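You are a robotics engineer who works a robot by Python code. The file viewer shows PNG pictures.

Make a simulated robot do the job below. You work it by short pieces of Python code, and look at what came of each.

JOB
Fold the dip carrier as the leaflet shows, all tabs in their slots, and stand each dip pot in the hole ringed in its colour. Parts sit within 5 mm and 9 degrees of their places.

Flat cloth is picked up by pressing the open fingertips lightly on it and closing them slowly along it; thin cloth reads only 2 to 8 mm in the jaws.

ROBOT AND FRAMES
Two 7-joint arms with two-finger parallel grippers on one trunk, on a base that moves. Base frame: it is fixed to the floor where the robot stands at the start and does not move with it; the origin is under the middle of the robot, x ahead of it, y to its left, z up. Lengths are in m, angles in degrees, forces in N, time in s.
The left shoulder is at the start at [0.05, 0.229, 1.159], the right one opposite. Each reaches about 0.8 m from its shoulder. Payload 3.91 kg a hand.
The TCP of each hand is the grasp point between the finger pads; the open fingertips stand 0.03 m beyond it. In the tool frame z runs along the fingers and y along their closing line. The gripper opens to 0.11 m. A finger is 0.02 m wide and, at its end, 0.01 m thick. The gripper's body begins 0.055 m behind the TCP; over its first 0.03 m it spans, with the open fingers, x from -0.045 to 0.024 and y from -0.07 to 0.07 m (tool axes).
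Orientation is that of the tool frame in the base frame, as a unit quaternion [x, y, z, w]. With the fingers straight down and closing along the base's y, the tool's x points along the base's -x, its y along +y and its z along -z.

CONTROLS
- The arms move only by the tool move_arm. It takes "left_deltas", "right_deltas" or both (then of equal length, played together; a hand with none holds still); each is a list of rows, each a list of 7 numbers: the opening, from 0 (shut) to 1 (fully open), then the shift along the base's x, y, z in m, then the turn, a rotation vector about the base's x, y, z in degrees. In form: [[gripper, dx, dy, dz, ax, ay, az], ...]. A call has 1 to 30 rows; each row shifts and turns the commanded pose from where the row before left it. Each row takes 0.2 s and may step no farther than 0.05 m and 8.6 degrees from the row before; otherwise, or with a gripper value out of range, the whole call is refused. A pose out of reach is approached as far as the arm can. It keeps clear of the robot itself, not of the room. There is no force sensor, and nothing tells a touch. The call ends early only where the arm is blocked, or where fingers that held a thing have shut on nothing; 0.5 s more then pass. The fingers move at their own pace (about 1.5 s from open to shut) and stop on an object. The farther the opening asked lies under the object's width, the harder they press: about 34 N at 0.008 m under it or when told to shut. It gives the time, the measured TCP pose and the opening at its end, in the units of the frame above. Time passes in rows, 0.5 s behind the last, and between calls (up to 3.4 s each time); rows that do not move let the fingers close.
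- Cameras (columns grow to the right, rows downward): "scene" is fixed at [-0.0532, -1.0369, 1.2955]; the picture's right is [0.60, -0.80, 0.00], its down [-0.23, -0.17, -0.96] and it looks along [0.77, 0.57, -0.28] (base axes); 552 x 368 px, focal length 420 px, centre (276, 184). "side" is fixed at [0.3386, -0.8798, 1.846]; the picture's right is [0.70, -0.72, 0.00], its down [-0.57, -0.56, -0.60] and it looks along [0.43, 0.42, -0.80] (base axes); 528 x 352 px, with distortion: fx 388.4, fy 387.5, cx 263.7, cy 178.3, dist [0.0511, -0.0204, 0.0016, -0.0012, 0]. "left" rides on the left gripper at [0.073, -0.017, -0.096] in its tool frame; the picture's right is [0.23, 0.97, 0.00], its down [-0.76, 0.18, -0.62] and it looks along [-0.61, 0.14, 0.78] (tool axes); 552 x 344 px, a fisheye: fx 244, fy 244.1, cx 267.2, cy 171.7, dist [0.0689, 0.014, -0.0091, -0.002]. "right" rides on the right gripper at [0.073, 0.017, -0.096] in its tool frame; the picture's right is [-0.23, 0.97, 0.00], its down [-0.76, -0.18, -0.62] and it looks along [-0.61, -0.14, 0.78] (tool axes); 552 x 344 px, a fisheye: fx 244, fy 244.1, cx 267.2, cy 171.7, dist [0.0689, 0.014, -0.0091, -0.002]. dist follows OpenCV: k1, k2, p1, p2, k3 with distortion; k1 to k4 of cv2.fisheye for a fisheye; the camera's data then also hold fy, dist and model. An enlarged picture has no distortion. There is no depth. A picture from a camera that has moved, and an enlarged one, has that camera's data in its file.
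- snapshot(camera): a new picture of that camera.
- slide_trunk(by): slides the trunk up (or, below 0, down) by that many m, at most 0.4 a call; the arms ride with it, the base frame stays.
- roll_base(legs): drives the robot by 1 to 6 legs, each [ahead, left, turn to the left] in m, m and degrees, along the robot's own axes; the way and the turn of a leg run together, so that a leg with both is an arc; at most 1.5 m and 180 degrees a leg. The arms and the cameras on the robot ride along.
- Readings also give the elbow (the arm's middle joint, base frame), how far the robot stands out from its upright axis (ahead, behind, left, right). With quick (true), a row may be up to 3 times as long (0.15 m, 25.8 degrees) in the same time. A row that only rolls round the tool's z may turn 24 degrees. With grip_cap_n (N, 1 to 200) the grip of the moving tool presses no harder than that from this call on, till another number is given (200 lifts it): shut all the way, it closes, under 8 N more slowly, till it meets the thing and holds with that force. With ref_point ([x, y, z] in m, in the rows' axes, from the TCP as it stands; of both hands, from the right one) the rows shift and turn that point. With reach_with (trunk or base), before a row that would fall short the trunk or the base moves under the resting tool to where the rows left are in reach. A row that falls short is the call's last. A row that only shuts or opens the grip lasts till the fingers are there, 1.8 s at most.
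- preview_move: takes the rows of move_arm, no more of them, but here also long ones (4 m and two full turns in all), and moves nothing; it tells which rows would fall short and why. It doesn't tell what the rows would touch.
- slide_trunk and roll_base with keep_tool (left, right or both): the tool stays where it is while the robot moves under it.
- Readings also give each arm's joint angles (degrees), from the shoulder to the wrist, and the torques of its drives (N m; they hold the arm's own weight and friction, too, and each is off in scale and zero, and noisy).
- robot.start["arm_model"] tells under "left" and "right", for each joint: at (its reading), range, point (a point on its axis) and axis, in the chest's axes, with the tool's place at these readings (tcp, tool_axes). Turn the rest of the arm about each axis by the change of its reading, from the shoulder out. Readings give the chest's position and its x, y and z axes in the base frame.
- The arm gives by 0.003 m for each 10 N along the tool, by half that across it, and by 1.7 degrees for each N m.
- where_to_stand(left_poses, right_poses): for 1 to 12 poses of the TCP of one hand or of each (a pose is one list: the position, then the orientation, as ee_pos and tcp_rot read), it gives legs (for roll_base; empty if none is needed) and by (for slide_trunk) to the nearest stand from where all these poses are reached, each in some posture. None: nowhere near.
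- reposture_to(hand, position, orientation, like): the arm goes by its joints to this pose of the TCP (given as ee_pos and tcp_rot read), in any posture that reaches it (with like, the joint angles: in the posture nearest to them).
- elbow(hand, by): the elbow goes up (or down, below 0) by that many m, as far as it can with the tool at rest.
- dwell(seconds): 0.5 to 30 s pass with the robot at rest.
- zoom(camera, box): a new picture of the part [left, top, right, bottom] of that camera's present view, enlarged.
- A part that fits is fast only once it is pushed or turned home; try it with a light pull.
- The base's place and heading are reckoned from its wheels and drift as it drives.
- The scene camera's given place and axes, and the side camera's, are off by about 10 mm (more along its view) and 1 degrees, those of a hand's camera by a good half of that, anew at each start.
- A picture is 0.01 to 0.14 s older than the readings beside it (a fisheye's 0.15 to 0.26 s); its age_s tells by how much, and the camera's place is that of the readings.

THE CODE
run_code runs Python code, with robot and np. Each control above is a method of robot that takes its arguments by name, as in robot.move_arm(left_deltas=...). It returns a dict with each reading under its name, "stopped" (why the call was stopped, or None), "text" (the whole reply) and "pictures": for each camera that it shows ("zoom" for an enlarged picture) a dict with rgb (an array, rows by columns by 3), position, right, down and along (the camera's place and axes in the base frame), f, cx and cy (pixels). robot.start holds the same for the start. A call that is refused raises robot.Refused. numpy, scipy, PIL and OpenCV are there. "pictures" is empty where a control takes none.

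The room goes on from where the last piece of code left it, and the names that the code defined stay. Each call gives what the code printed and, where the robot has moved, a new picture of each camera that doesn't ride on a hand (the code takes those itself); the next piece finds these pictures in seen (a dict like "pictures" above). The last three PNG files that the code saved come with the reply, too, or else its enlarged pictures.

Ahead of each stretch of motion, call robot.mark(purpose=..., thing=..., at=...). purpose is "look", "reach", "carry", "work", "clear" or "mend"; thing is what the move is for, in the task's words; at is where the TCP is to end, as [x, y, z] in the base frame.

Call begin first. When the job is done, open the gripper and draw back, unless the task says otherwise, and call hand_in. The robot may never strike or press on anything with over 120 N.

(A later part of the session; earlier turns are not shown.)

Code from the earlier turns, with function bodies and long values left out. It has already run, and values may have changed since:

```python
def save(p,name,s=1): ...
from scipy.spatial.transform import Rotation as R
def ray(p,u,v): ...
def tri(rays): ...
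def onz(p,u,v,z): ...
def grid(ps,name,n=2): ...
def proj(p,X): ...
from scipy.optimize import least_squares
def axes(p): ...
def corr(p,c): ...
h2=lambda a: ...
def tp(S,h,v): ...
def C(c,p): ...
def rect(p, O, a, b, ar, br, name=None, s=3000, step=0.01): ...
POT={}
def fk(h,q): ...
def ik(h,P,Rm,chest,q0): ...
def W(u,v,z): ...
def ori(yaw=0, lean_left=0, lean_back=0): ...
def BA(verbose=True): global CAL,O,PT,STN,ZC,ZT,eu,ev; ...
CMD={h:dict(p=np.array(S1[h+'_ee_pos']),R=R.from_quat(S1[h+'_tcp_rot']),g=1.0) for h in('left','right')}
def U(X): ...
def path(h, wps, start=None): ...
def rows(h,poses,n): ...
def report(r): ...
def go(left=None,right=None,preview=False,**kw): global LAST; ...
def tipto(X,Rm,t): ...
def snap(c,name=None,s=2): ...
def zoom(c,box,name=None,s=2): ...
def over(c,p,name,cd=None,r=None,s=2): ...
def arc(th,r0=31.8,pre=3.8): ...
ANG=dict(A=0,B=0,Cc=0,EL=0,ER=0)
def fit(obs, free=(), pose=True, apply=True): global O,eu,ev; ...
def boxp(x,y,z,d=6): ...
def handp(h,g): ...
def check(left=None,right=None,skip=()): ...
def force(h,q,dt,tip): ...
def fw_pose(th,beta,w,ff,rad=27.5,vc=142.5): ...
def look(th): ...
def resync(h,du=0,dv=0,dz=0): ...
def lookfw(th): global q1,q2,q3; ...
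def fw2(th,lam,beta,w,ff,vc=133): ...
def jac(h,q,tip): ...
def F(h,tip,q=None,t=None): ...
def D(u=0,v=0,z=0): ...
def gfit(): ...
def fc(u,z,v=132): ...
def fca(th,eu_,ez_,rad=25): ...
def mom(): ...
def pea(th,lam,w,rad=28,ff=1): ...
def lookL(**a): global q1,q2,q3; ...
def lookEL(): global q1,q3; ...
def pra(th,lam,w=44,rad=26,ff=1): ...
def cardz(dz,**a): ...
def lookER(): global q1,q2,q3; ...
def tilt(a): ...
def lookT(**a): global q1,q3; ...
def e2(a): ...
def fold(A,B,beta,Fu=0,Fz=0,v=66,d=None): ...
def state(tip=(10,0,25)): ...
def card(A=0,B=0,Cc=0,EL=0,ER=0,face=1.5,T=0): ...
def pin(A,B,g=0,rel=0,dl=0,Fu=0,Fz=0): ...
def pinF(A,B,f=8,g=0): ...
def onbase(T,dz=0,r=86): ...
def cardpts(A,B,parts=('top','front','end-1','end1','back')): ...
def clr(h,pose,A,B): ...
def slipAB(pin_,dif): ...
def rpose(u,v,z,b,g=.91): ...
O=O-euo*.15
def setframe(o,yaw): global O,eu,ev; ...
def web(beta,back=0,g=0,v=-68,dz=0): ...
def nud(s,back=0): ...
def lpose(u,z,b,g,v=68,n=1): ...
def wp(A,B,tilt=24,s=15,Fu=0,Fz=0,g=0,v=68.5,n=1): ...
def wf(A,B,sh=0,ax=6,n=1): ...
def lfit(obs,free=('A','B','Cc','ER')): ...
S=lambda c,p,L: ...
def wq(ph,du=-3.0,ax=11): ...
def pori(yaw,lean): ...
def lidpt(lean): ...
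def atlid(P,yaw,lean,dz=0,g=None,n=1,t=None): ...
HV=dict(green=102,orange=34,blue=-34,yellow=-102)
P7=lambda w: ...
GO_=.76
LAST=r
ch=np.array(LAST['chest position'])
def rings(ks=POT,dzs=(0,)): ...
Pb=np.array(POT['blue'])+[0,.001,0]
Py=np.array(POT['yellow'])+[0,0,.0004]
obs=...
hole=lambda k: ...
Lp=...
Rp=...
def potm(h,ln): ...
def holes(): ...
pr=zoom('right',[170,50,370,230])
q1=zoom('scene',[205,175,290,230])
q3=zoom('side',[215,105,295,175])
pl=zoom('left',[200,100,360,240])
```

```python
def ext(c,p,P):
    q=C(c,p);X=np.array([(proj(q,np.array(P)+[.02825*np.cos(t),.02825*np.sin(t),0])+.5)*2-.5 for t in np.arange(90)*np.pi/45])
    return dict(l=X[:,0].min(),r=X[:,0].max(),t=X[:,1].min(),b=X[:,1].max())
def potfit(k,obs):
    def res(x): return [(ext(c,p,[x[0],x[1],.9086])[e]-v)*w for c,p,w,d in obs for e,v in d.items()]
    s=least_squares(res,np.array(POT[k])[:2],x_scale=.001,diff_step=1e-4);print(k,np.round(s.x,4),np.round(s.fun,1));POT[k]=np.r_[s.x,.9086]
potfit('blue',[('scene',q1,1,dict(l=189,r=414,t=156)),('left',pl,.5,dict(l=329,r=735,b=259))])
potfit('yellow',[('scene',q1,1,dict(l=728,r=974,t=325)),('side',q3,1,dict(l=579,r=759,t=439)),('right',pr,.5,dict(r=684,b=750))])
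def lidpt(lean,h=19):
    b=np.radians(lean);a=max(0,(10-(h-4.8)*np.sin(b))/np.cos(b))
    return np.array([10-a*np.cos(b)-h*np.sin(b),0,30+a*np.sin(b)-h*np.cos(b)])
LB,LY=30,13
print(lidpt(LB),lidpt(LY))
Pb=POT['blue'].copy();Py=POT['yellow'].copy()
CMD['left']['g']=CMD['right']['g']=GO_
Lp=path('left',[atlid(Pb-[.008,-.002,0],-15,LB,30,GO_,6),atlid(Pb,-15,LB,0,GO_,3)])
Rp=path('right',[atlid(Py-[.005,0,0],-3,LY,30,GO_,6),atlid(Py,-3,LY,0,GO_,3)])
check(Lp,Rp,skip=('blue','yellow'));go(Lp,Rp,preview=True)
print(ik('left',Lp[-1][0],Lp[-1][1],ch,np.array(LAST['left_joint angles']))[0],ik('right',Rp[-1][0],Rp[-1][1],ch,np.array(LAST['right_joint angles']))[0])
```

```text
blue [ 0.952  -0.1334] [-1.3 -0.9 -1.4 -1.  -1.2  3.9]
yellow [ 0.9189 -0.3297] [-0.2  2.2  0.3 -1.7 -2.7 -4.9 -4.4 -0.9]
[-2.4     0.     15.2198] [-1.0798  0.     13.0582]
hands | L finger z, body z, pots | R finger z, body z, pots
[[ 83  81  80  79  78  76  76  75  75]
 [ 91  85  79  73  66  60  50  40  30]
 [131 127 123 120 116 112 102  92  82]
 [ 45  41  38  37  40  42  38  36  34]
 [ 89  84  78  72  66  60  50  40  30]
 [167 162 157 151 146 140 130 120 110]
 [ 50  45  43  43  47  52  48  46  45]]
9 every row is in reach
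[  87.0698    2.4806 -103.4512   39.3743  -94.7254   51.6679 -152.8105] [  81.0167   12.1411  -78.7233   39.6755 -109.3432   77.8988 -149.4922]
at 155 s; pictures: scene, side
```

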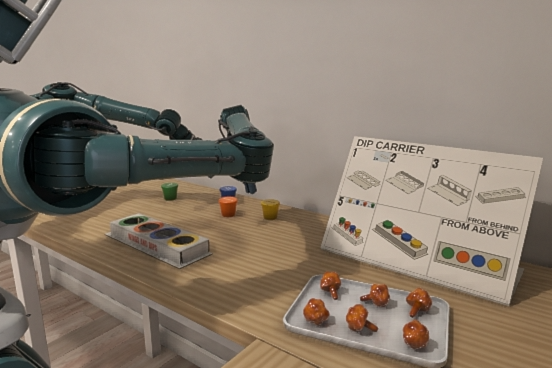

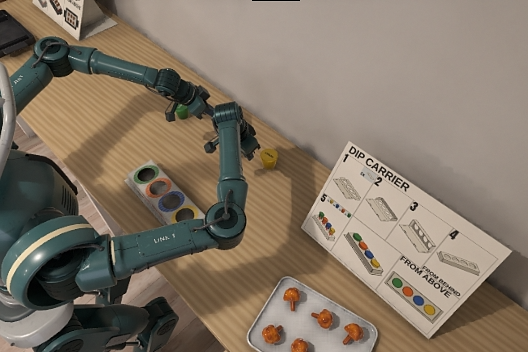

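```python
robot.mark(purpose='mend',thing='blue and yellow dip pots: grip anew',at=[float(x) for x in Lp[-1][0]])
go(Lp[:6],Rp[:6],grip_cap_n=200)
assert min(LAST['left_grip_width'],LAST['right_grip_width'])>.066
go(Lp[6:]+[Lp[-1]]+[Lp[-1][:2]+(.4,)]*2,Rp[6:]+[Rp[-1]]+[Rp[-1][:2]+(.4,)]*2)
q0=zoom('scene',[205,170,290,225]);over('scene',q0,'a.png',{},None)
assert min(LAST['left_grip_width'],LAST['right_grip_width'])>.05
Lp=path('left',[atlid(Pb,-15,LB,6,.4,1),(None,None,None,3)]);Rp=path('right',[atlid(Py,-3,LY,6,.4,1),(None,None,None,3)])
go(Lp,Rp)
q1=zoom('scene',[205,170,290,225]);over('scene',q1,'b.png',{},None)
pl=zoom('left',[180,70,380,250]);over('left',pl,'l.png',potm('left',LB),LAST)
```

```text
left tcp uvz [287.8  99.7  89.8] err mm [-0.8  1.  -1.6] rot err [ 0.  -0.1 -0.2] w 0.0832 
   q [91.5, 5.3, -105.0, 46.5, -93.6, 53.6, -149.4] tq [16.39, 0.34, 5.99, -1.13, -0.39, -0.48, 0.31] el [0.6011, 0.0708, 1.1641]
right tcp uvz [ 274.2 -103.7   91.4] err mm [-0.7 -0.7 -0.5] rot err [-0.  0. -0.] w 0.0835 
   q [83.4, 15.3, -78.8, 45.6, -108.1, 81.3, -146.8] tq [16.92, -0.57, 4.14, 1.31, -0.3, -0.26, -0.01] el [0.5965, -0.459, 1.1253]
t 157.2 stopped None
left tcp uvz [296.1  97.1  59.6] err mm [-0.5 -0.1 -1.8] rot err [ 0.  -0.1 -0.2] w 0.0549 
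   q [87.6, 2.2, -105.0, 39.8, -93.5, 51.1, -152.6] tq [16.41, 0.21, 5.57, -1.5, -0.33, -0.39, 0.22] el [0.6007, 0.0529, 1.1417]
right tcp uvz [ 278.1 -104.7   61.5] err mm [-1.8 -2.1 -0.4] rot err [-0.  0. -0.] w 0.0556 
   q [81.1, 13.7, -79.5, 42.0, -108.7, 78.0, -148.3] tq [17.73, -0.89, 3.92, 1.2, -0.24, -0.14, -0.03] el [0.5971, -0.4517, 1.1147]
t 159.2 stopped None
left tcp uvz [296.   97.6  66.9] err mm [-0.6  0.5 -0.5] rot err [ 0.  -0.1 -0.2] w 0.0549 
   q [88.3, 2.5, -104.8, 40.3, -93.4, 51.8, -152.5] tq [16.71, 0.02, 6.15, -1.85, -0.28, -0.5, 0.25] el [0.5989, 0.0546, 1.1441]
right tcp uvz [ 278.6 -103.8   68.6] err mm [-1.3 -1.1  0.7] rot err [-0.  0. -0.] w 0.0556 
   q [81.7, 13.8, -79.4, 42.3, -108.5, 78.6, -148.3] tq [17.61, 0.02, 3.8, 1.28, -0.3, -0.2, 0.01] el [0.5973, -0.4527, 1.1162]
t 160.4 stopped None
at 160 s; pictures: scene, side, a.png, b.png, l.png
```

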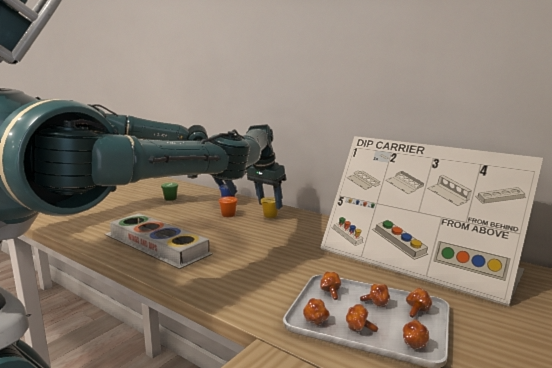

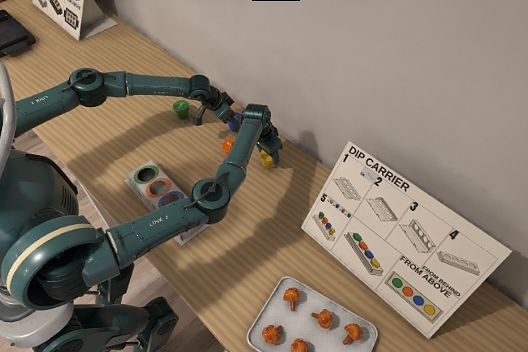

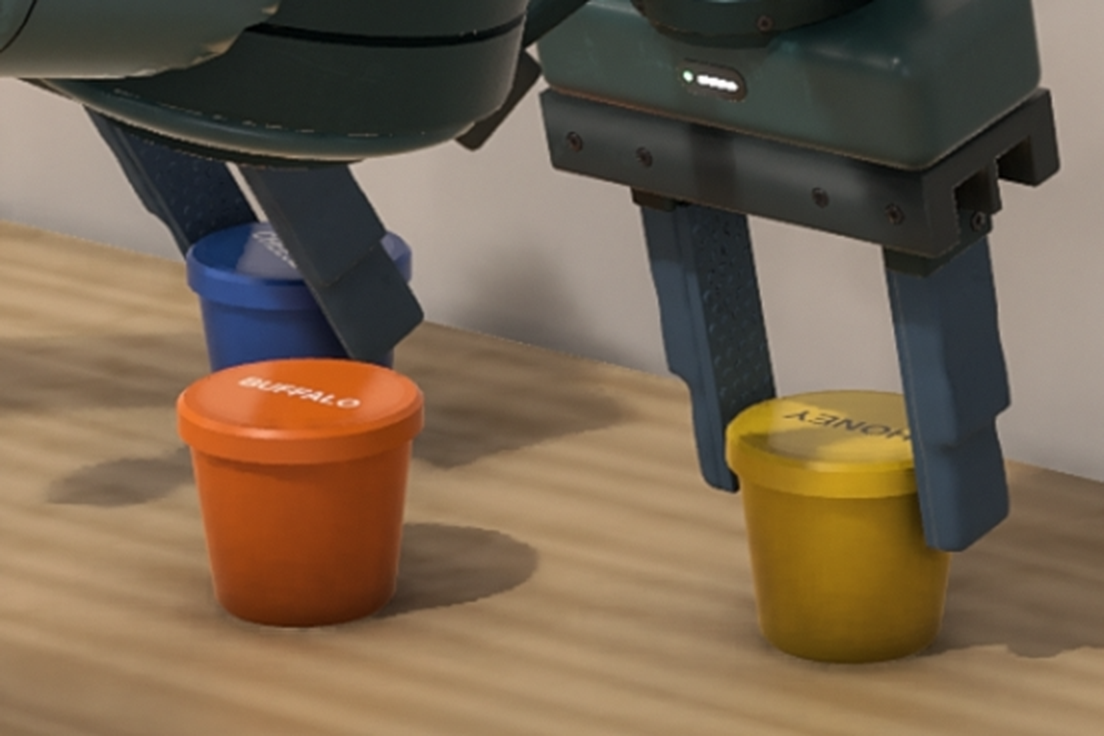

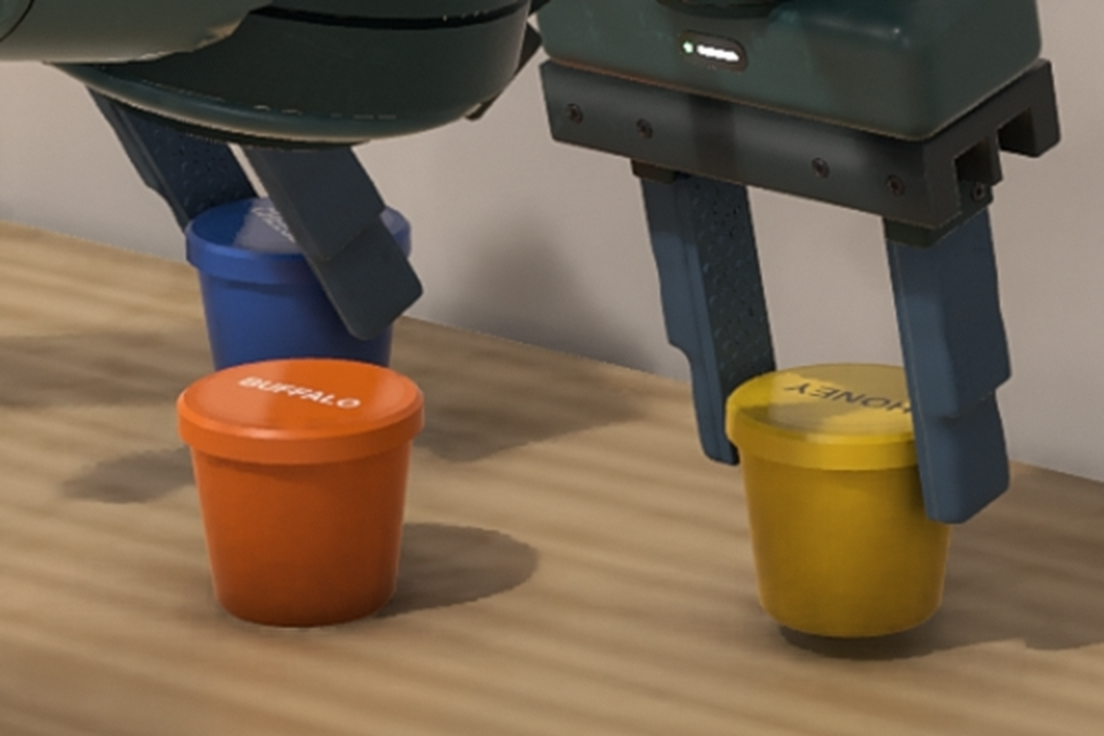

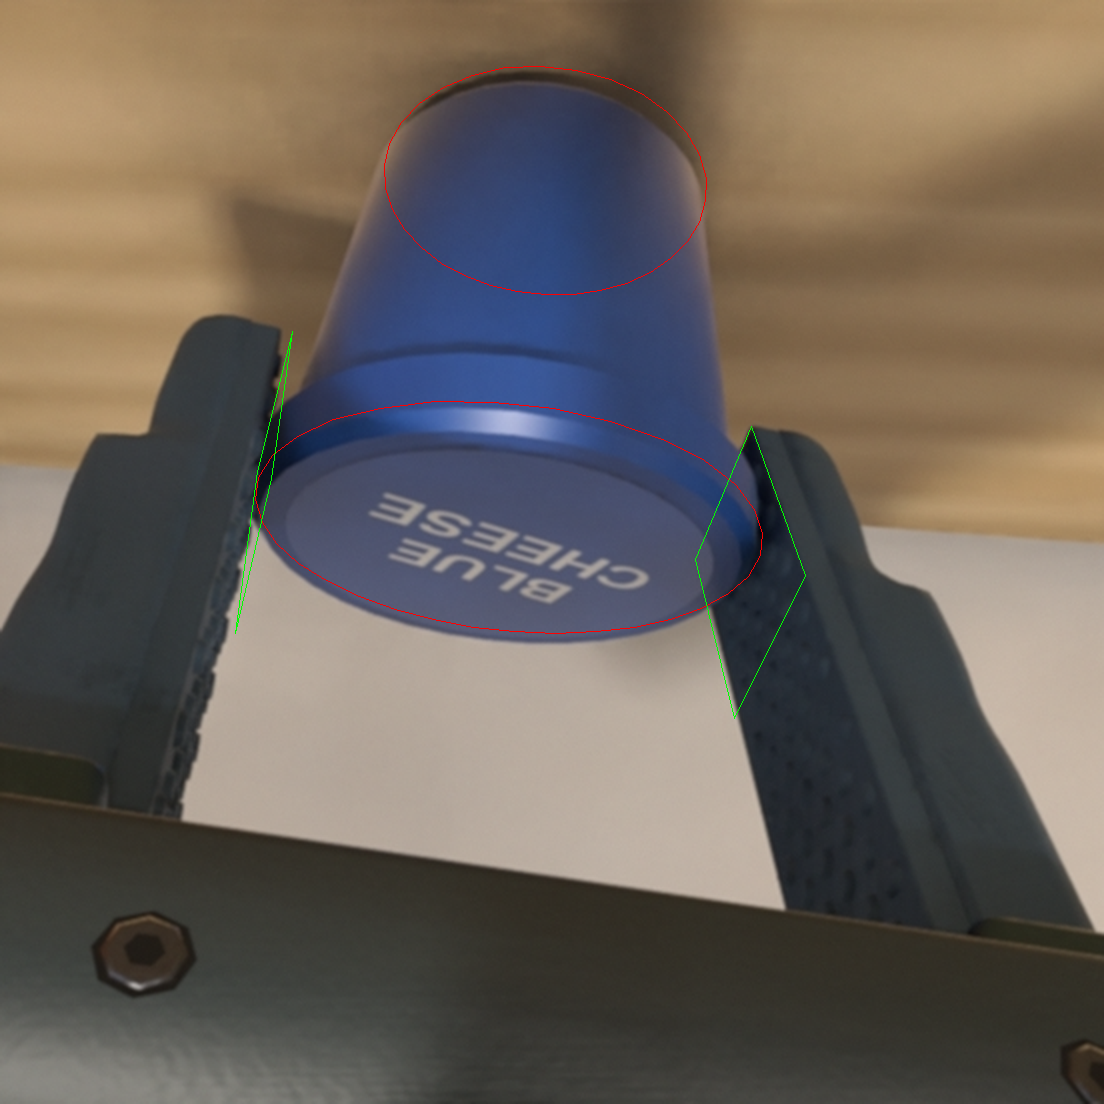

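```python
def carry(P0,P1,y0,y1,ln,zs,n,g=.4):
    out=[]
    for i in range(1,n+1):
        t=i/n;s=t*t*(3-2*t);P=np.array(P0)+(np.array(P1)-P0)*s;P[2]=P0[2]
        out.append(atlid(P,y0+(y1-y0)*s,ln,np.interp(t,*zs),g,1))
    return out
Lp=path('left',carry(Pb,[.715,-.095,Pb[2]],-15,-36,LB,([0,.25,.7,1],[6,22,28,45]),12)+[(None,None,None,2)])
Rp=path('right',carry(Py,hole('yellow'),-3,-3,LY,([0,.2,.35,.62,.85,1],[6,16,20,50,50,44]),14)+[(None,None,None,2)])
check(Lp,Rp,skip=('blue','yellow'))
print([np.round(U(p+Rm.apply(lidpt(LY)/1000))[[0,2]]-[0,49.4]).tolist() for p,Rm,g in Rp])
robot.mark(purpose='carry',thing='yellow dip pot (and blue dip pot)',at=[float(x) for x in atlid(hole('yellow'),-3,LY,4)[0]])
go(Lp,Rp)
q1=zoom('scene',[145,200,220,275]);over('scene',q1,'a.png',{**holes(),**potm('right',LY)},None)
q3=zoom('side',[140,175,225,250]);over('side',q3,'b.png',{**holes(),**potm('right',LY)},None)
pr=zoom('right',[170,50,370,230]);over('right',pr,'r.png',{**holes(),**potm('right',LY)},None)
```

```text
hands | L finger z, body z, pots | R finger z, body z, pots
[[ 75  77  80  84  89  93  99 104 109 112 115 120 124 126 126 126]
 [ 42  47  52  54  55  56  57  58  61  66  71  75  75  75  75  75]
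 [ 94  99 104 105 106 108 109 110 113 118 122 127 127 127 127 127]
 [ 49  42  37  34  35  46  66  90 114 133 146 151 151 151 151 151]
 [ 40  44  47  49  51  59  67  75  80  80  80  80  77  74  74  74]
 [120 123 126 128 131 139 147 155 160 160 160 160 157 154 154 154]
 [ 59  54  50  51  56  70  94 123 152 179 203 222 234 238 238 238]]
[[279.0, 10.0], [266.0, 13.0], [245.0, 16.0], [219.0, 18.0], [189.0, 21.0], [155.0, 29.0], [121.0, 37.0], [86.0, 45.0], [53.0, 50.0], [22.0, 50.0], [-4.0, 50.0], [-25.0, 50.0], [-38.0, 47.0], [-43.0, 44.0], [-43.0, 44.0], [-43.0, 44.0]]
left tcp uvz [ 61.4 127.3 104.9] err mm [ 2.2  1.5 -1.5] rot err [-0.2 -0.   0.3] w 0.0549 
   q [103.8, 39.1, -111.4, 116.9, -109.5, 52.3, -129.7] tq [11.32, -0.44, 8.14, -0.9, -0.46, -0.34, 0.27] el [0.5397, 0.243, 1.2073]
right tcp uvz [ -46.2 -102.7  107.7] err mm [ 0.5 -0.6  1.8] rot err [-0.  0. -0.] w 0.0556 
   q [77.8, 46.0, -78.9, 135.7, -107.4, 97.7, -89.8] tq [9.66, -0.57, 4.99, 0.21, -0.32, 0.07, -0.05] el [0.5207, -0.606, 1.1119]
t 163.7 stopped None
at 164 s; pictures: scene, side, a.png, b.png, r.png
```

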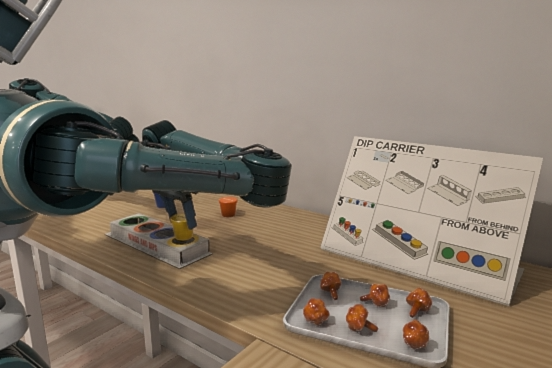

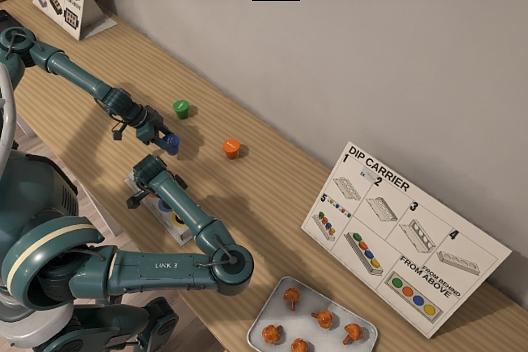

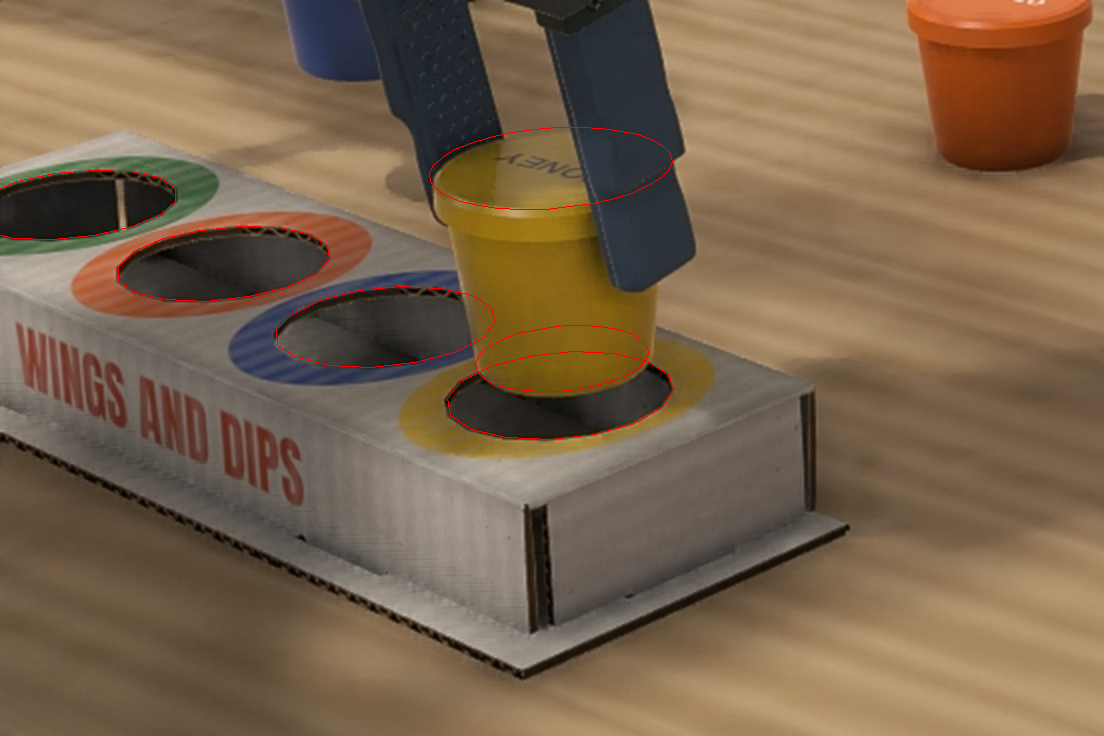

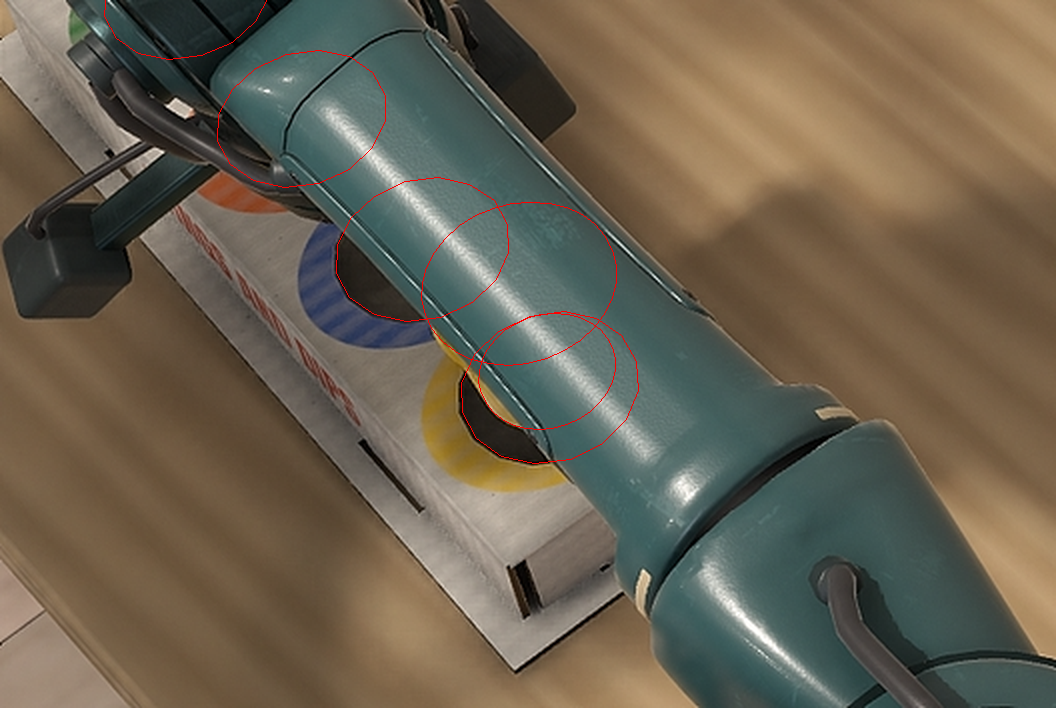

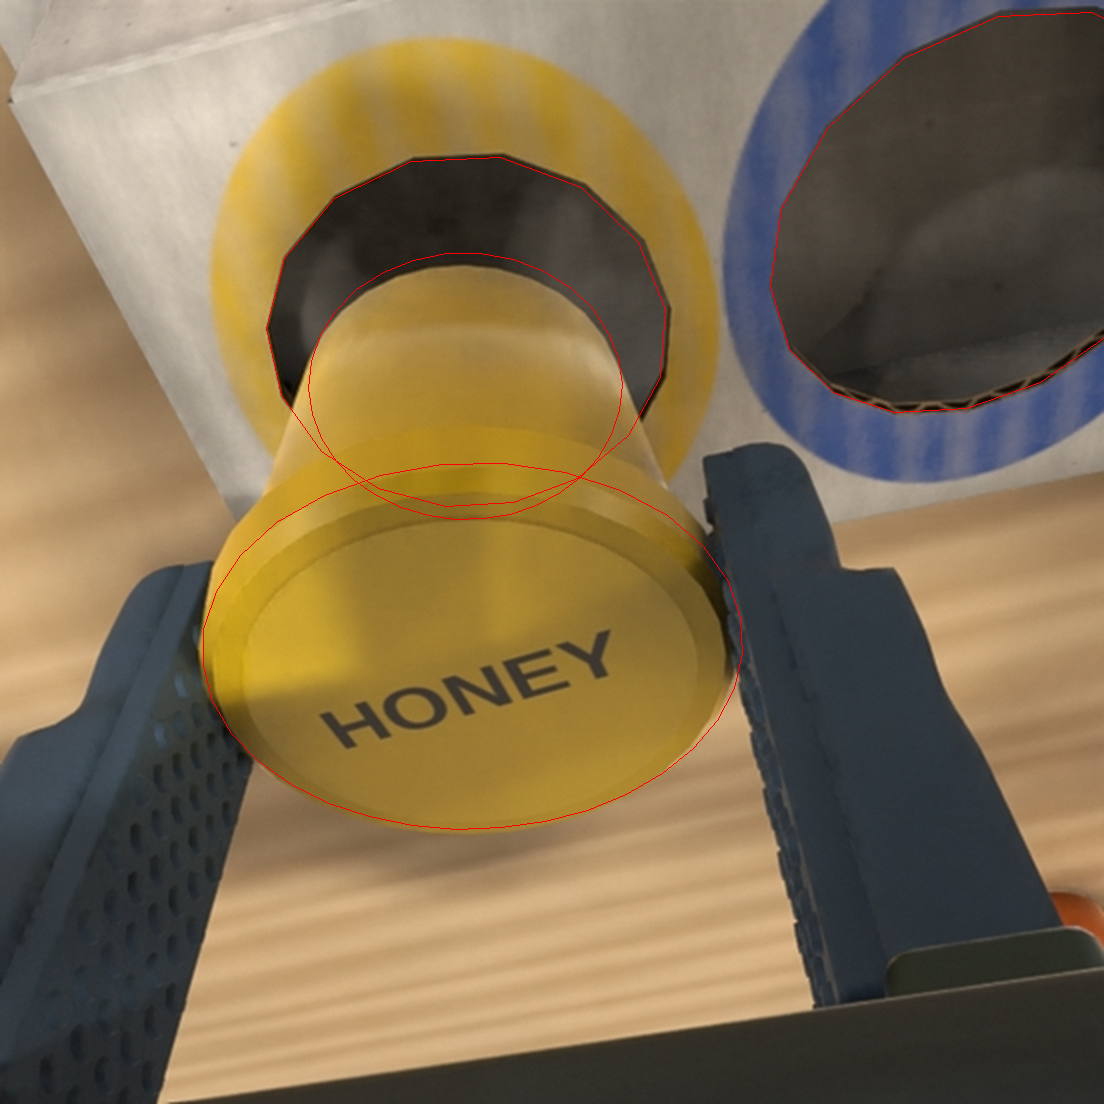

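```python
Hy=hole('yellow')+D(-.8,.6,0)
Rp=path('right',[atlid(Hy,-3,LY,28,.4),atlid(Hy,-3,LY,15,.4),atlid(Hy,-3,LY,7,.4),atlid(Hy,-3,LY,3,.4),(None,None,None,1)])
go(None,Rp)
print(F('right',(0,0,30)))
q1=zoom('scene',[145,200,220,275]);over('scene',q1,'a.png',{},None)
robot.mark(purpose='clear',thing='yellow dip pot',at=[float(x) for x in atlid(Hy,-3,LY,32)[0]])
Rp=path('right',[(None,None,.62,1),atlid(Hy,-3,LY,12,GO_),atlid(Hy,-3,LY,32,GO_)])
go(None,Rp)
q1=zoom('scene',[145,200,220,275]);over('scene',q1,'b.png',{'p':[U(hole('yellow')+[.02825*np.cos(t),.02825*np.sin(t),0]) for t in np.arange(32)*np.pi/16]},None)
POT['yellow']=hole('yellow')
Po=np.array(POT['orange']);Po[2]=.9086;LO=5
Rp=path('right',[atlid(Hy+[.022,0,0],-1,12,42,GO_),atlid(Po+[-.012,-.012,0],12,LO,34,GO_,6),atlid(Po,12,LO,24,GO_),atlid(Po,12,LO,0,GO_,3)])
Lp=path('left',[(None,None,None,2)]+carry(np.array([.715,-.095,Pb[2]]),hole('blue'),-36,-55,LB,([0,.3,.8,1],[45,56,56,47]),10)+[(None,None,None,2)])
check(Lp,Rp,skip=('blue','orange'));go(Lp+[atlid(hole('blue'),-55,LB,3,.4)[:3]],Rp,preview=True)
check([atlid(hole('blue'),-55,LB,3,GO_)[:3]],[Rp[-1]],skip=('blue','orange'))
```

```text
left tcp uvz [ 61.3 127.3 104.9] err mm [ 2.1  1.5 -1.5] rot err [-0.3  0.1  0.2] w 0.0549 
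   q [103.7, 39.1, -111.4, 116.9, -109.6, 52.3, -129.7] tq [11.2, -0.43, 8.07, -0.95, -0.46, -0.39, 0.25] el [0.5397, 0.243, 1.2073]
right tcp uvz [ -48.  -103.4   68.8] err mm [-0.5 -1.9  0.7] rot err [ 0.1  0.  -0.1] w 0.0556 
   q [73.3, 46.3, -82.9, 135.1, -114.8, 94.5, -90.0] tq [9.8, 0.86, 4.06, 1.63, -0.32, 0.01, -0.03] el [0.5154, -0.6091, 1.0941]
t 164.8 stopped None
(array([ 0.3, -0.2, -1.2]), array([-0.34, -0.26,  0.3 , -0.56,  0.01,  0.01,  0.  ]))
left tcp uvz [ 61.3 127.3 104.8] err mm [ 2.1  1.5 -1.6] rot err [-0.2  0.1  0.2] w 0.0549 
   q [103.7, 39.1, -111.4, 116.9, -109.6, 52.3, -129.7] tq [11.47, -0.38, 7.8, -1.11, -0.42, -0.33, 0.26] el [0.5397, 0.243, 1.2073]
right tcp uvz [ -49.4 -102.1   96.7] err mm [-1.9 -0.7 -0.4] rot err [ 0.1 -0.1  0. ] w 0.0833 
   q [76.5, 45.7, -79.8, 135.7, -109.4, 97.2, -89.6] tq [9.51, -0.45, 4.43, 0.8, -0.4, -0.01, -0.07] el [0.5191, -0.6053, 1.1077]
t 166.1 stopped None
hands | L finger z, body z, pots | R finger z, body z, pots
[[117  95  79  68  63  62  80  90  97 101 107 109 109 109]
 [ 75  75  79  83  86  86  86  86  86  86  82  77  77  77]
 [127 127 131 135 138 138 138 138 138 138 134 129 129 129]
 [151 151 157 171 152 127 102  78  60  50  41  36  36  36]
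 [ 76  74  72  70  68  66  64  54  46  38  30  30  30  30]
 [156 154 153 152 150 149 148 138 130 122 114 114 114 114]
 [ 27  38  70 109 126 149 180 177 176 176 174 174 174 174]]
15 every row is in reach
hands | L finger z, body z, pots | R finger z, body z, pots
[[113]
 [ 37]
 [ 88]
 [ 11]
 [ 30]
 [114]
 [174]]
at 166 s; pictures: scene, side, a.png, b.png
```

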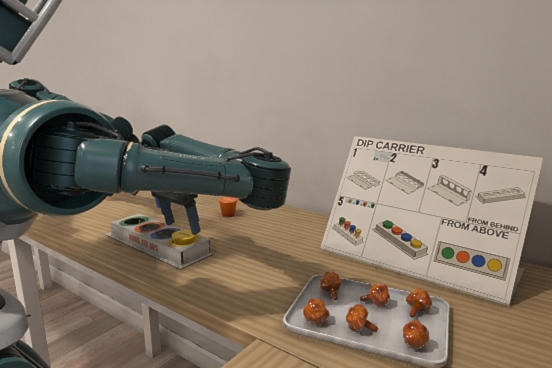

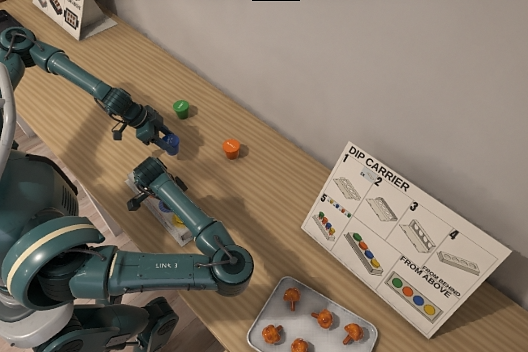

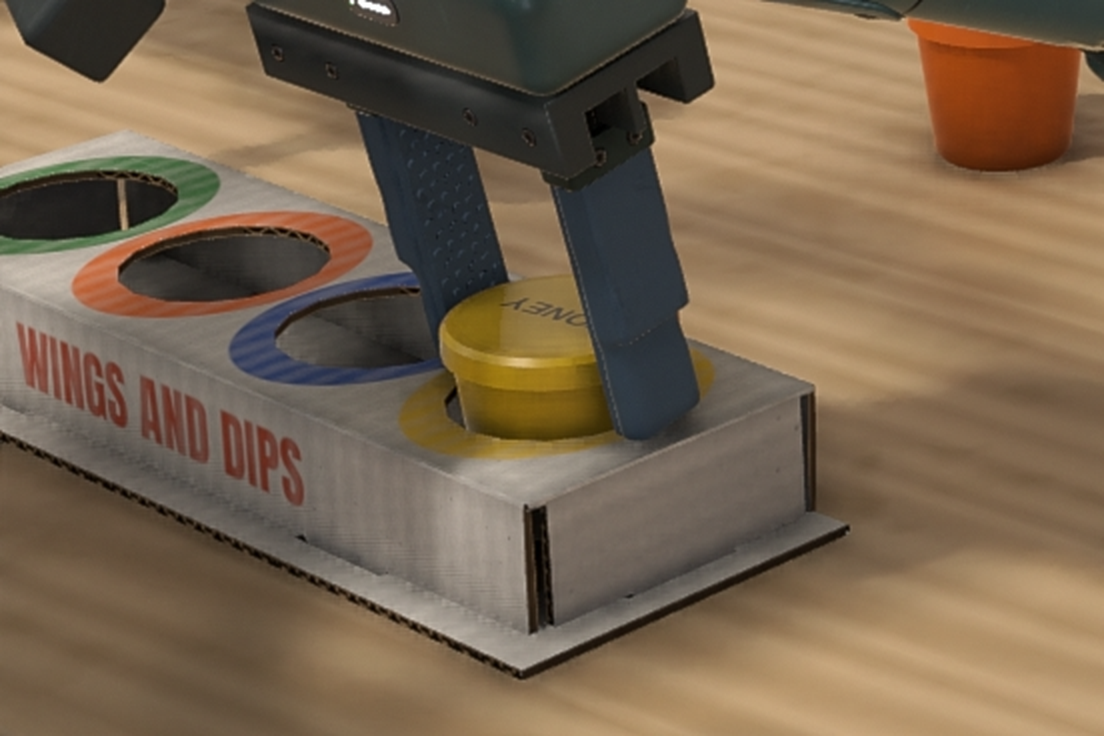

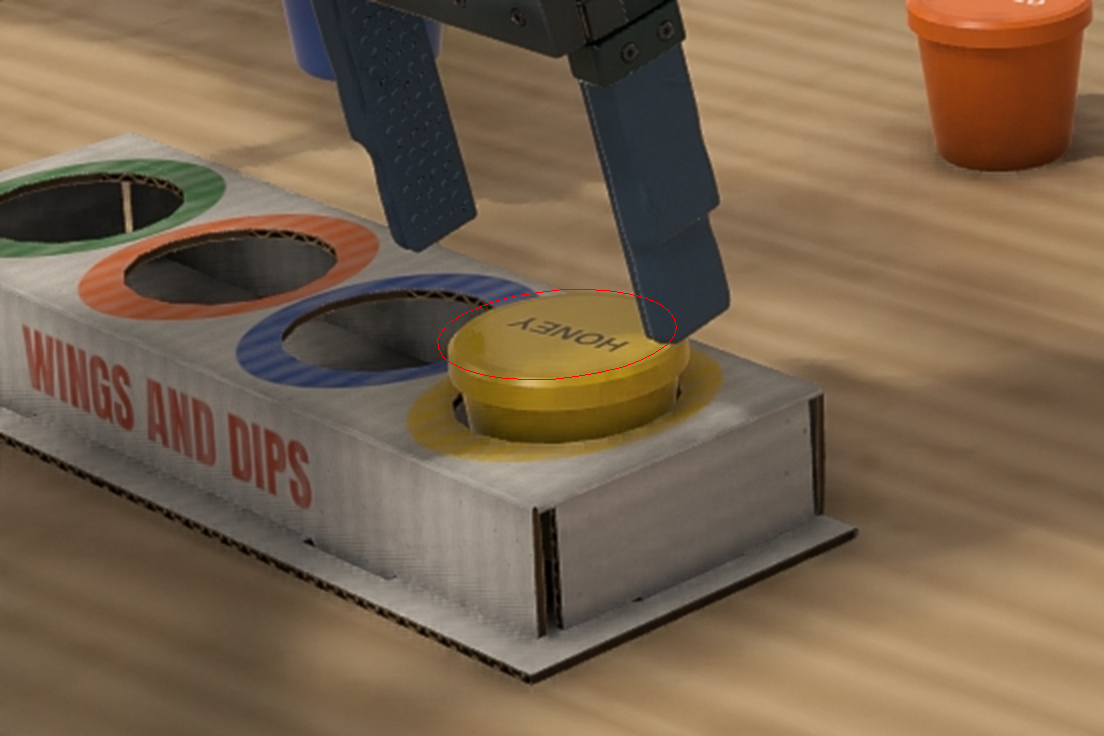

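```python
fit(S('scene',q1,[('base',0,1,(531,675)),('base',1,1,(858,529)),('front',1,-1,(539,637)),('front',0,-1,(532,511)),('top',3,-1,(131,133)),('top',0,-1,(822,391))]),apply=False)
O=O+D(0,-2.2,0);POT['yellow']=hole('yellow')
Lp=path('left',[(None,None,None,2)]+carry(np.array([.715,-.095,Pb[2]]),hole('blue')+D(-1,-1,0),-36,-55,LB,([0,.3,.8,1],[45,56,56,47]),10)+[(None,None,None,2)])
robot.mark(purpose='carry',thing='blue dip pot (right hand reaches for the orange pot)',at=[float(x) for x in atlid(hole('blue'),-55,LB,4)[0]])
go(Lp,Rp)
q1=zoom('scene',[135,195,210,270]);over('scene',q1,'a.png',{**holes(),**potm('left',LB)},None)
pl=zoom('left',[180,50,380,230]);over('left',pl,'l.png',{**holes(),**potm('left',LB)},None)
pr=zoom('right',[170,70,370,250]);over('right',pr,'r.png',potm('right',LO),LAST)
```

```text
shift [-0.1823 -3.5227 -0.0671] {} res [ 0.4  0.1 -0.9 -0.2 -0.1  1.3 -0.1  0.6  0.2 -0.3  0.5 -1.9]
left tcp uvz [-51.6 -27.1 107.8] err mm [-1.9  0.2 -0.6] rot err [-0.1  0.   0.1] w 0.0549 
   q [102.0, 14.9, -105.6, 122.5, -114.4, 56.5, -117.3] tq [10.16, 0.16, 7.83, -0.85, -0.55, -0.27, 0.29] el [0.5867, 0.1206, 1.217]
right tcp uvz [218.8  12.3  62.3] err mm [-1.2 -0.2  1.1] rot err [-0.3 -0.1 -0.4] w 0.0833 
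   q [81.8, 3.1, -81.7, 43.3, -103.8, 85.1, -151.7] tq [16.38, -0.62, 3.57, 1.56, -0.16, -0.13, 0.02] el [0.6031, -0.3939, 1.1191]
t 169.1 stopped None
at 169 s; pictures: scene, side, a.png, l.png, r.png
```

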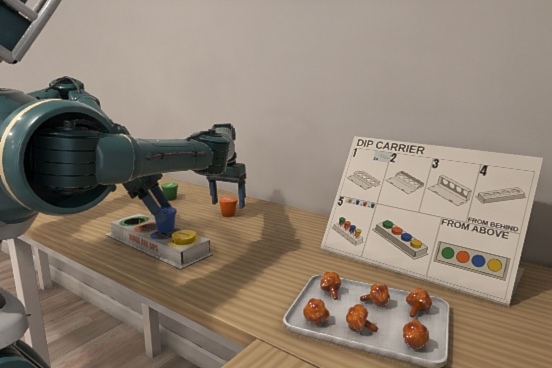

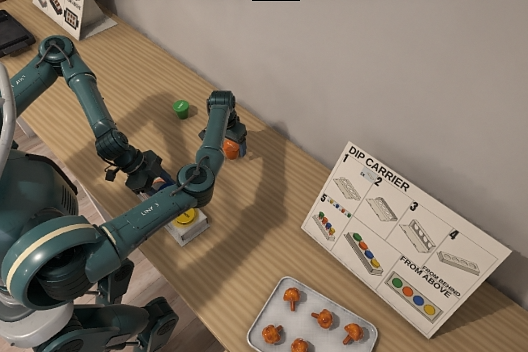

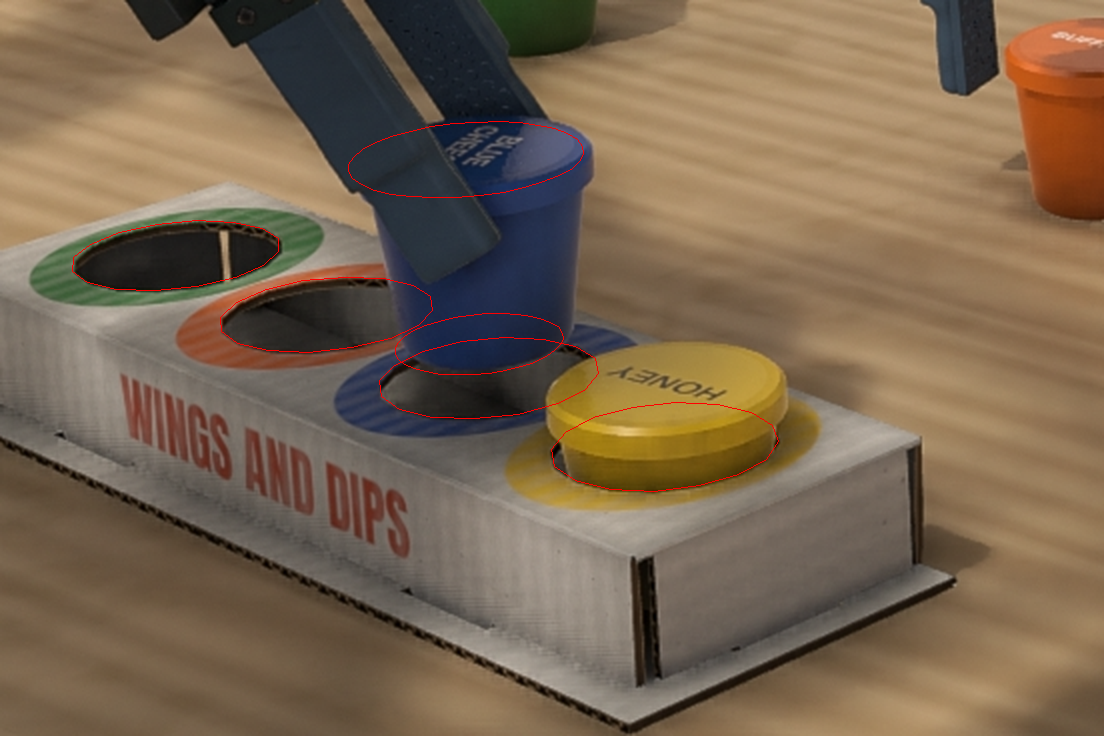

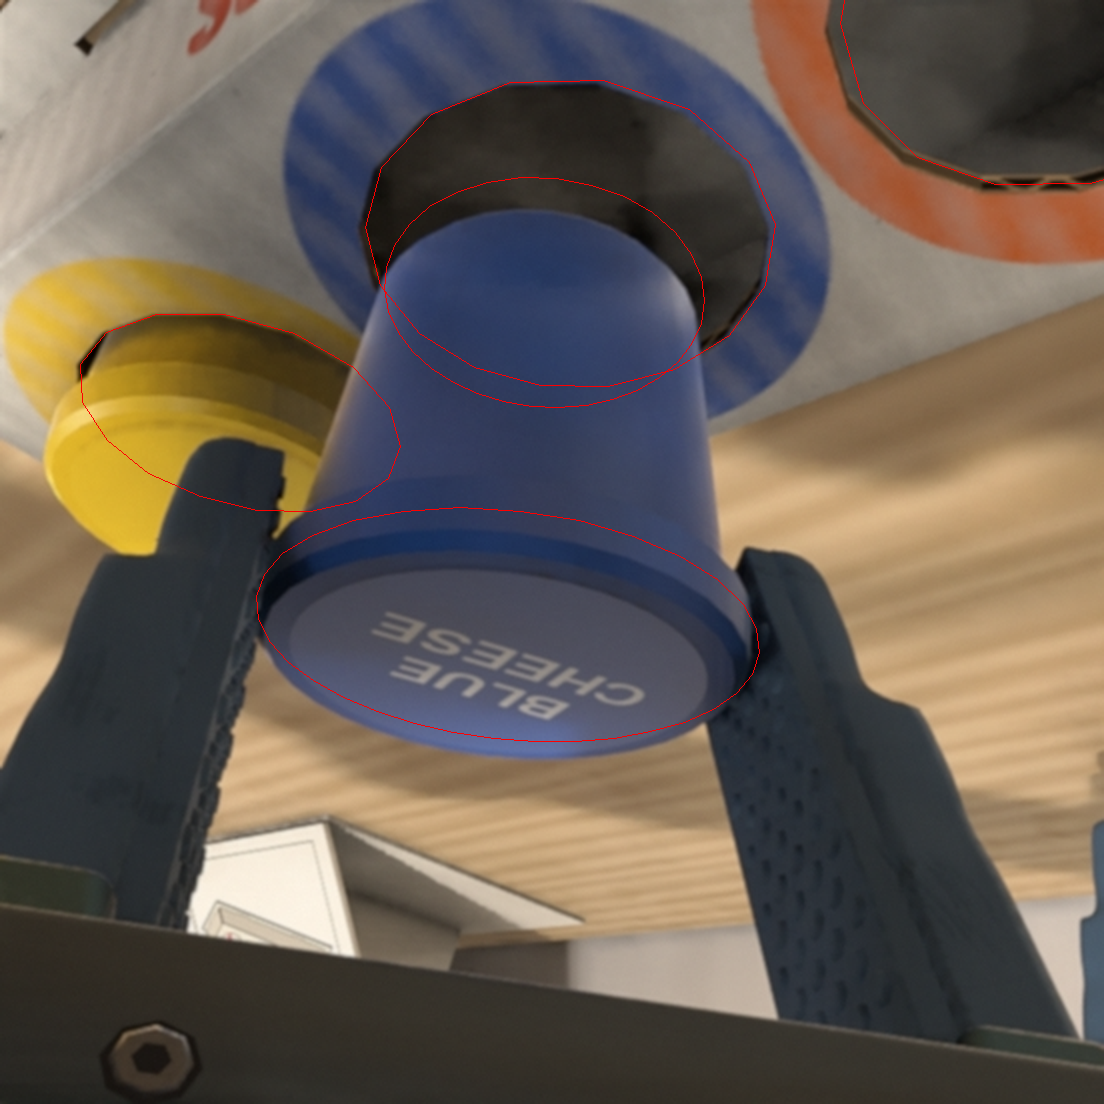

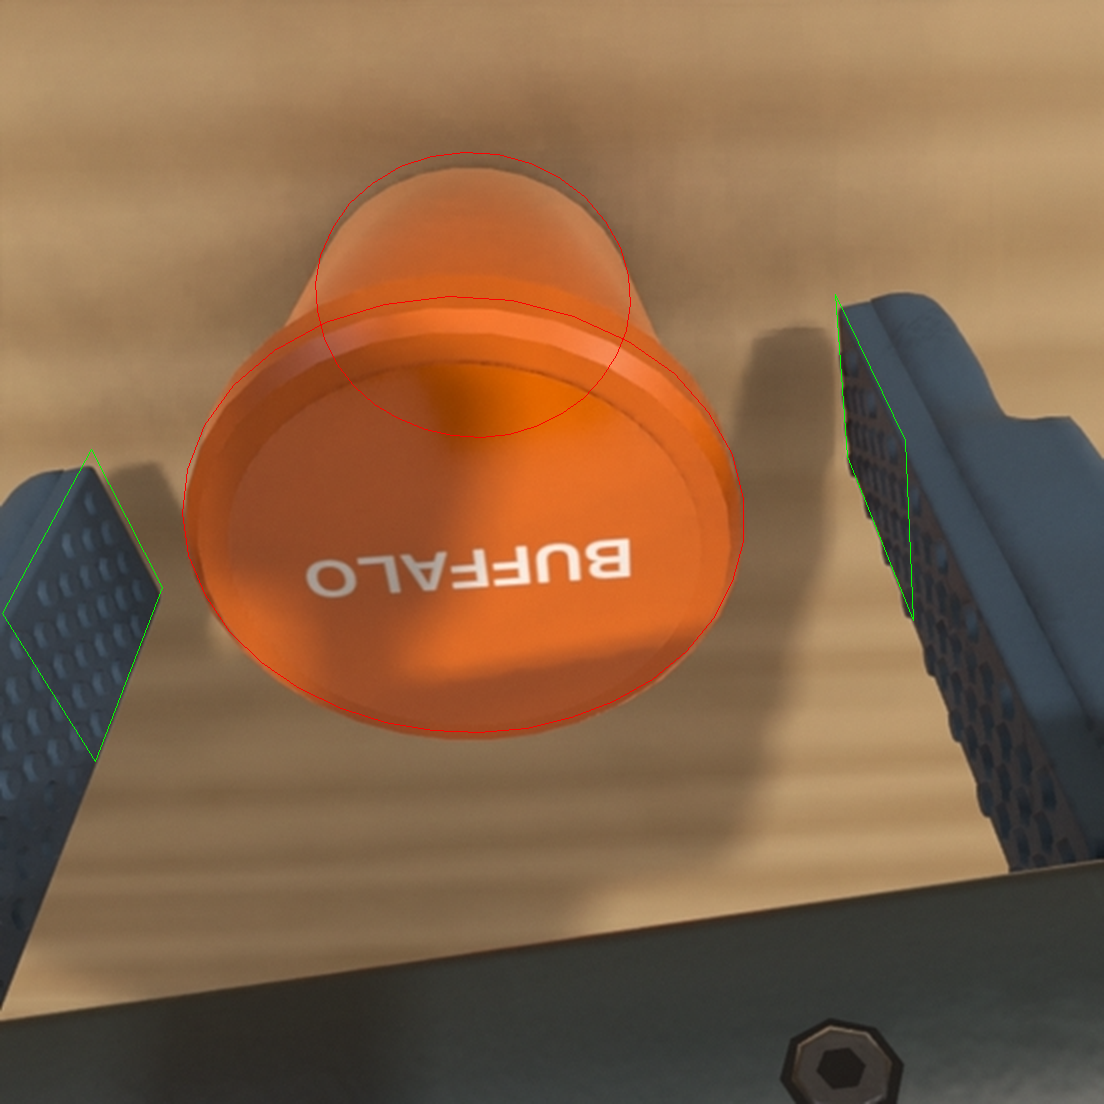

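```python
Hb=hole('blue')+D(.9,.6,0)
Lp=path('left',[atlid(Hb,-55,LB,32,.4),atlid(Hb,-55,LB,18,.4),atlid(Hb,-55,LB,9,.4),atlid(Hb,-55,LB,4.8,.4),(None,None,None,1)])
Rp=path('right',[atlid(Po,12,LO,-.7,.4),(None,None,None,4)])
go(Lp,Rp)
q1=zoom('scene',[135,195,210,270]);over('scene',q1,'a.png',{},None)
robot.mark(purpose='clear',thing='blue dip pot',at=[float(x) for x in atlid(Hb,-55,LB,34)[0]])
Lp=path('left',[(None,None,.62,1),atlid(Hb,-55,LB,14,.66),atlid(Hb,-55,LB,34,GO_)])
Rp=path('right',[(None,None,None,1),atlid(Po,12,LO,2,.4),atlid(Po,12,LO,6,.4)])
go(Lp,Rp)
POT['blue']=hole('blue')
q1=zoom('scene',[135,180,250,270]);over('scene',q1,'b.png',{**rings(['blue','yellow']),**potm('right',LO)},None)
Pg=np.array(POT['green']);LG=3
Lp=path('left',[atlid(Hb+[.008,.02,0],-50,28,44,GO_),atlid([.70,-.045,Pg[2]],-18,16,50,GO_,5),atlid(Pg+[-.015,-.008,0],12,LG,34,GO_,4),atlid(Pg,15,LG,24,GO_),atlid(Pg,15,LG,0,GO_,3),(None,None,None,2)])
Rp=path('right',[(None,None,None,2)]+carry(Po,hole('orange'),12,47,LO,([0,.2,.55,.85,1],[6,18,57,57,47]),12)+[(None,None,None,2)])
check(Lp,Rp,skip=('green','orange'));go(Lp,Rp+[atlid(hole('orange'),47,LO,3,.4)[:3]],preview=True)
check([Lp[-1]],[atlid(hole('orange'),47,LO,3,.66)[:3]],skip=('green','orange'))
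```

```text
left tcp uvz [-48.7 -25.2  68.9] err mm [-0.9  0.6 -0.5] rot err [-0.1  0.   0.1] w 0.0549 
   q [97.1, 14.2, -109.4, 121.1, -121.7, 55.0, -115.5] tq [10.78, 0.46, 8.27, -0.38, -0.43, -0.41, 0.25] el [0.5939, 0.1199, 1.1893]
right tcp uvz [219.3  12.   60.3] err mm [-0.7 -0.5 -0.2] rot err [-0.3 -0.1 -0.4] w 0.055 
   q [81.7, 3.1, -81.8, 43.2, -103.9, 84.9, -151.7] tq [17.15, -1.34, 3.75, 1.11, -0.11, -0.07, -0.01] el [0.6031, -0.3939, 1.1191]
t 170.3 stopped None
left tcp uvz [-47.8 -26.5  98.4] err mm [-0.  -0.7 -0.2] rot err [-0.1  0.   0.1] w 0.0841 
   q [101.7, 14.8, -107.1, 122.2, -115.6, 55.3, -117.1] tq [9.81, 1.26, 7.37, -0.84, -0.5, -0.32, 0.21] el [0.5914, 0.1224, 1.2148]
right tcp uvz [219.1  12.4  67. ] err mm [-0.9 -0.1 -0.2] rot err [-0.3 -0.1 -0.4] w 0.055 
   q [82.5, 3.0, -81.5, 43.1, -103.6, 85.6, -151.8] tq [17.74, -0.47, 3.91, 1.43, -0.19, 0.03, -0.02] el [0.6016, -0.394, 1.1225]
t 171.6 stopped None
hands | L finger z, body z, pots | R finger z, body z, pots
[[104  98  89  79  85  76  52  72 109 140 166 180 189 192 192 192]
 [ 78  78  78  78  79  80  76  71  68  64  54  46  38  30  30  30]
 [134 140 145 151 155 158 155 153 151 149 139 131 123 115 115 115]
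 [ 25  26  38  70 108 145 181 223 249 279 287 284 282 279 279 279]
 [ 36  36  41  46  54  63  73  82  87  87  87  87  83  77  77  77]
 [120 120 125 130 137 147 156 165 171 171 171 171 166 161 161 161]
 [159 159 157 149 139 131 128 109  86  67  51  43  35  30  30  30]]
17 every row is in reach
hands | L finger z, body z, pots | R finger z, body z, pots
[[193]
 [ 30]
 [115]
 [279]
 [ 37]
 [120]
 [ 13]]
at 172 s; pictures: scene, side, a.png, b.png
```

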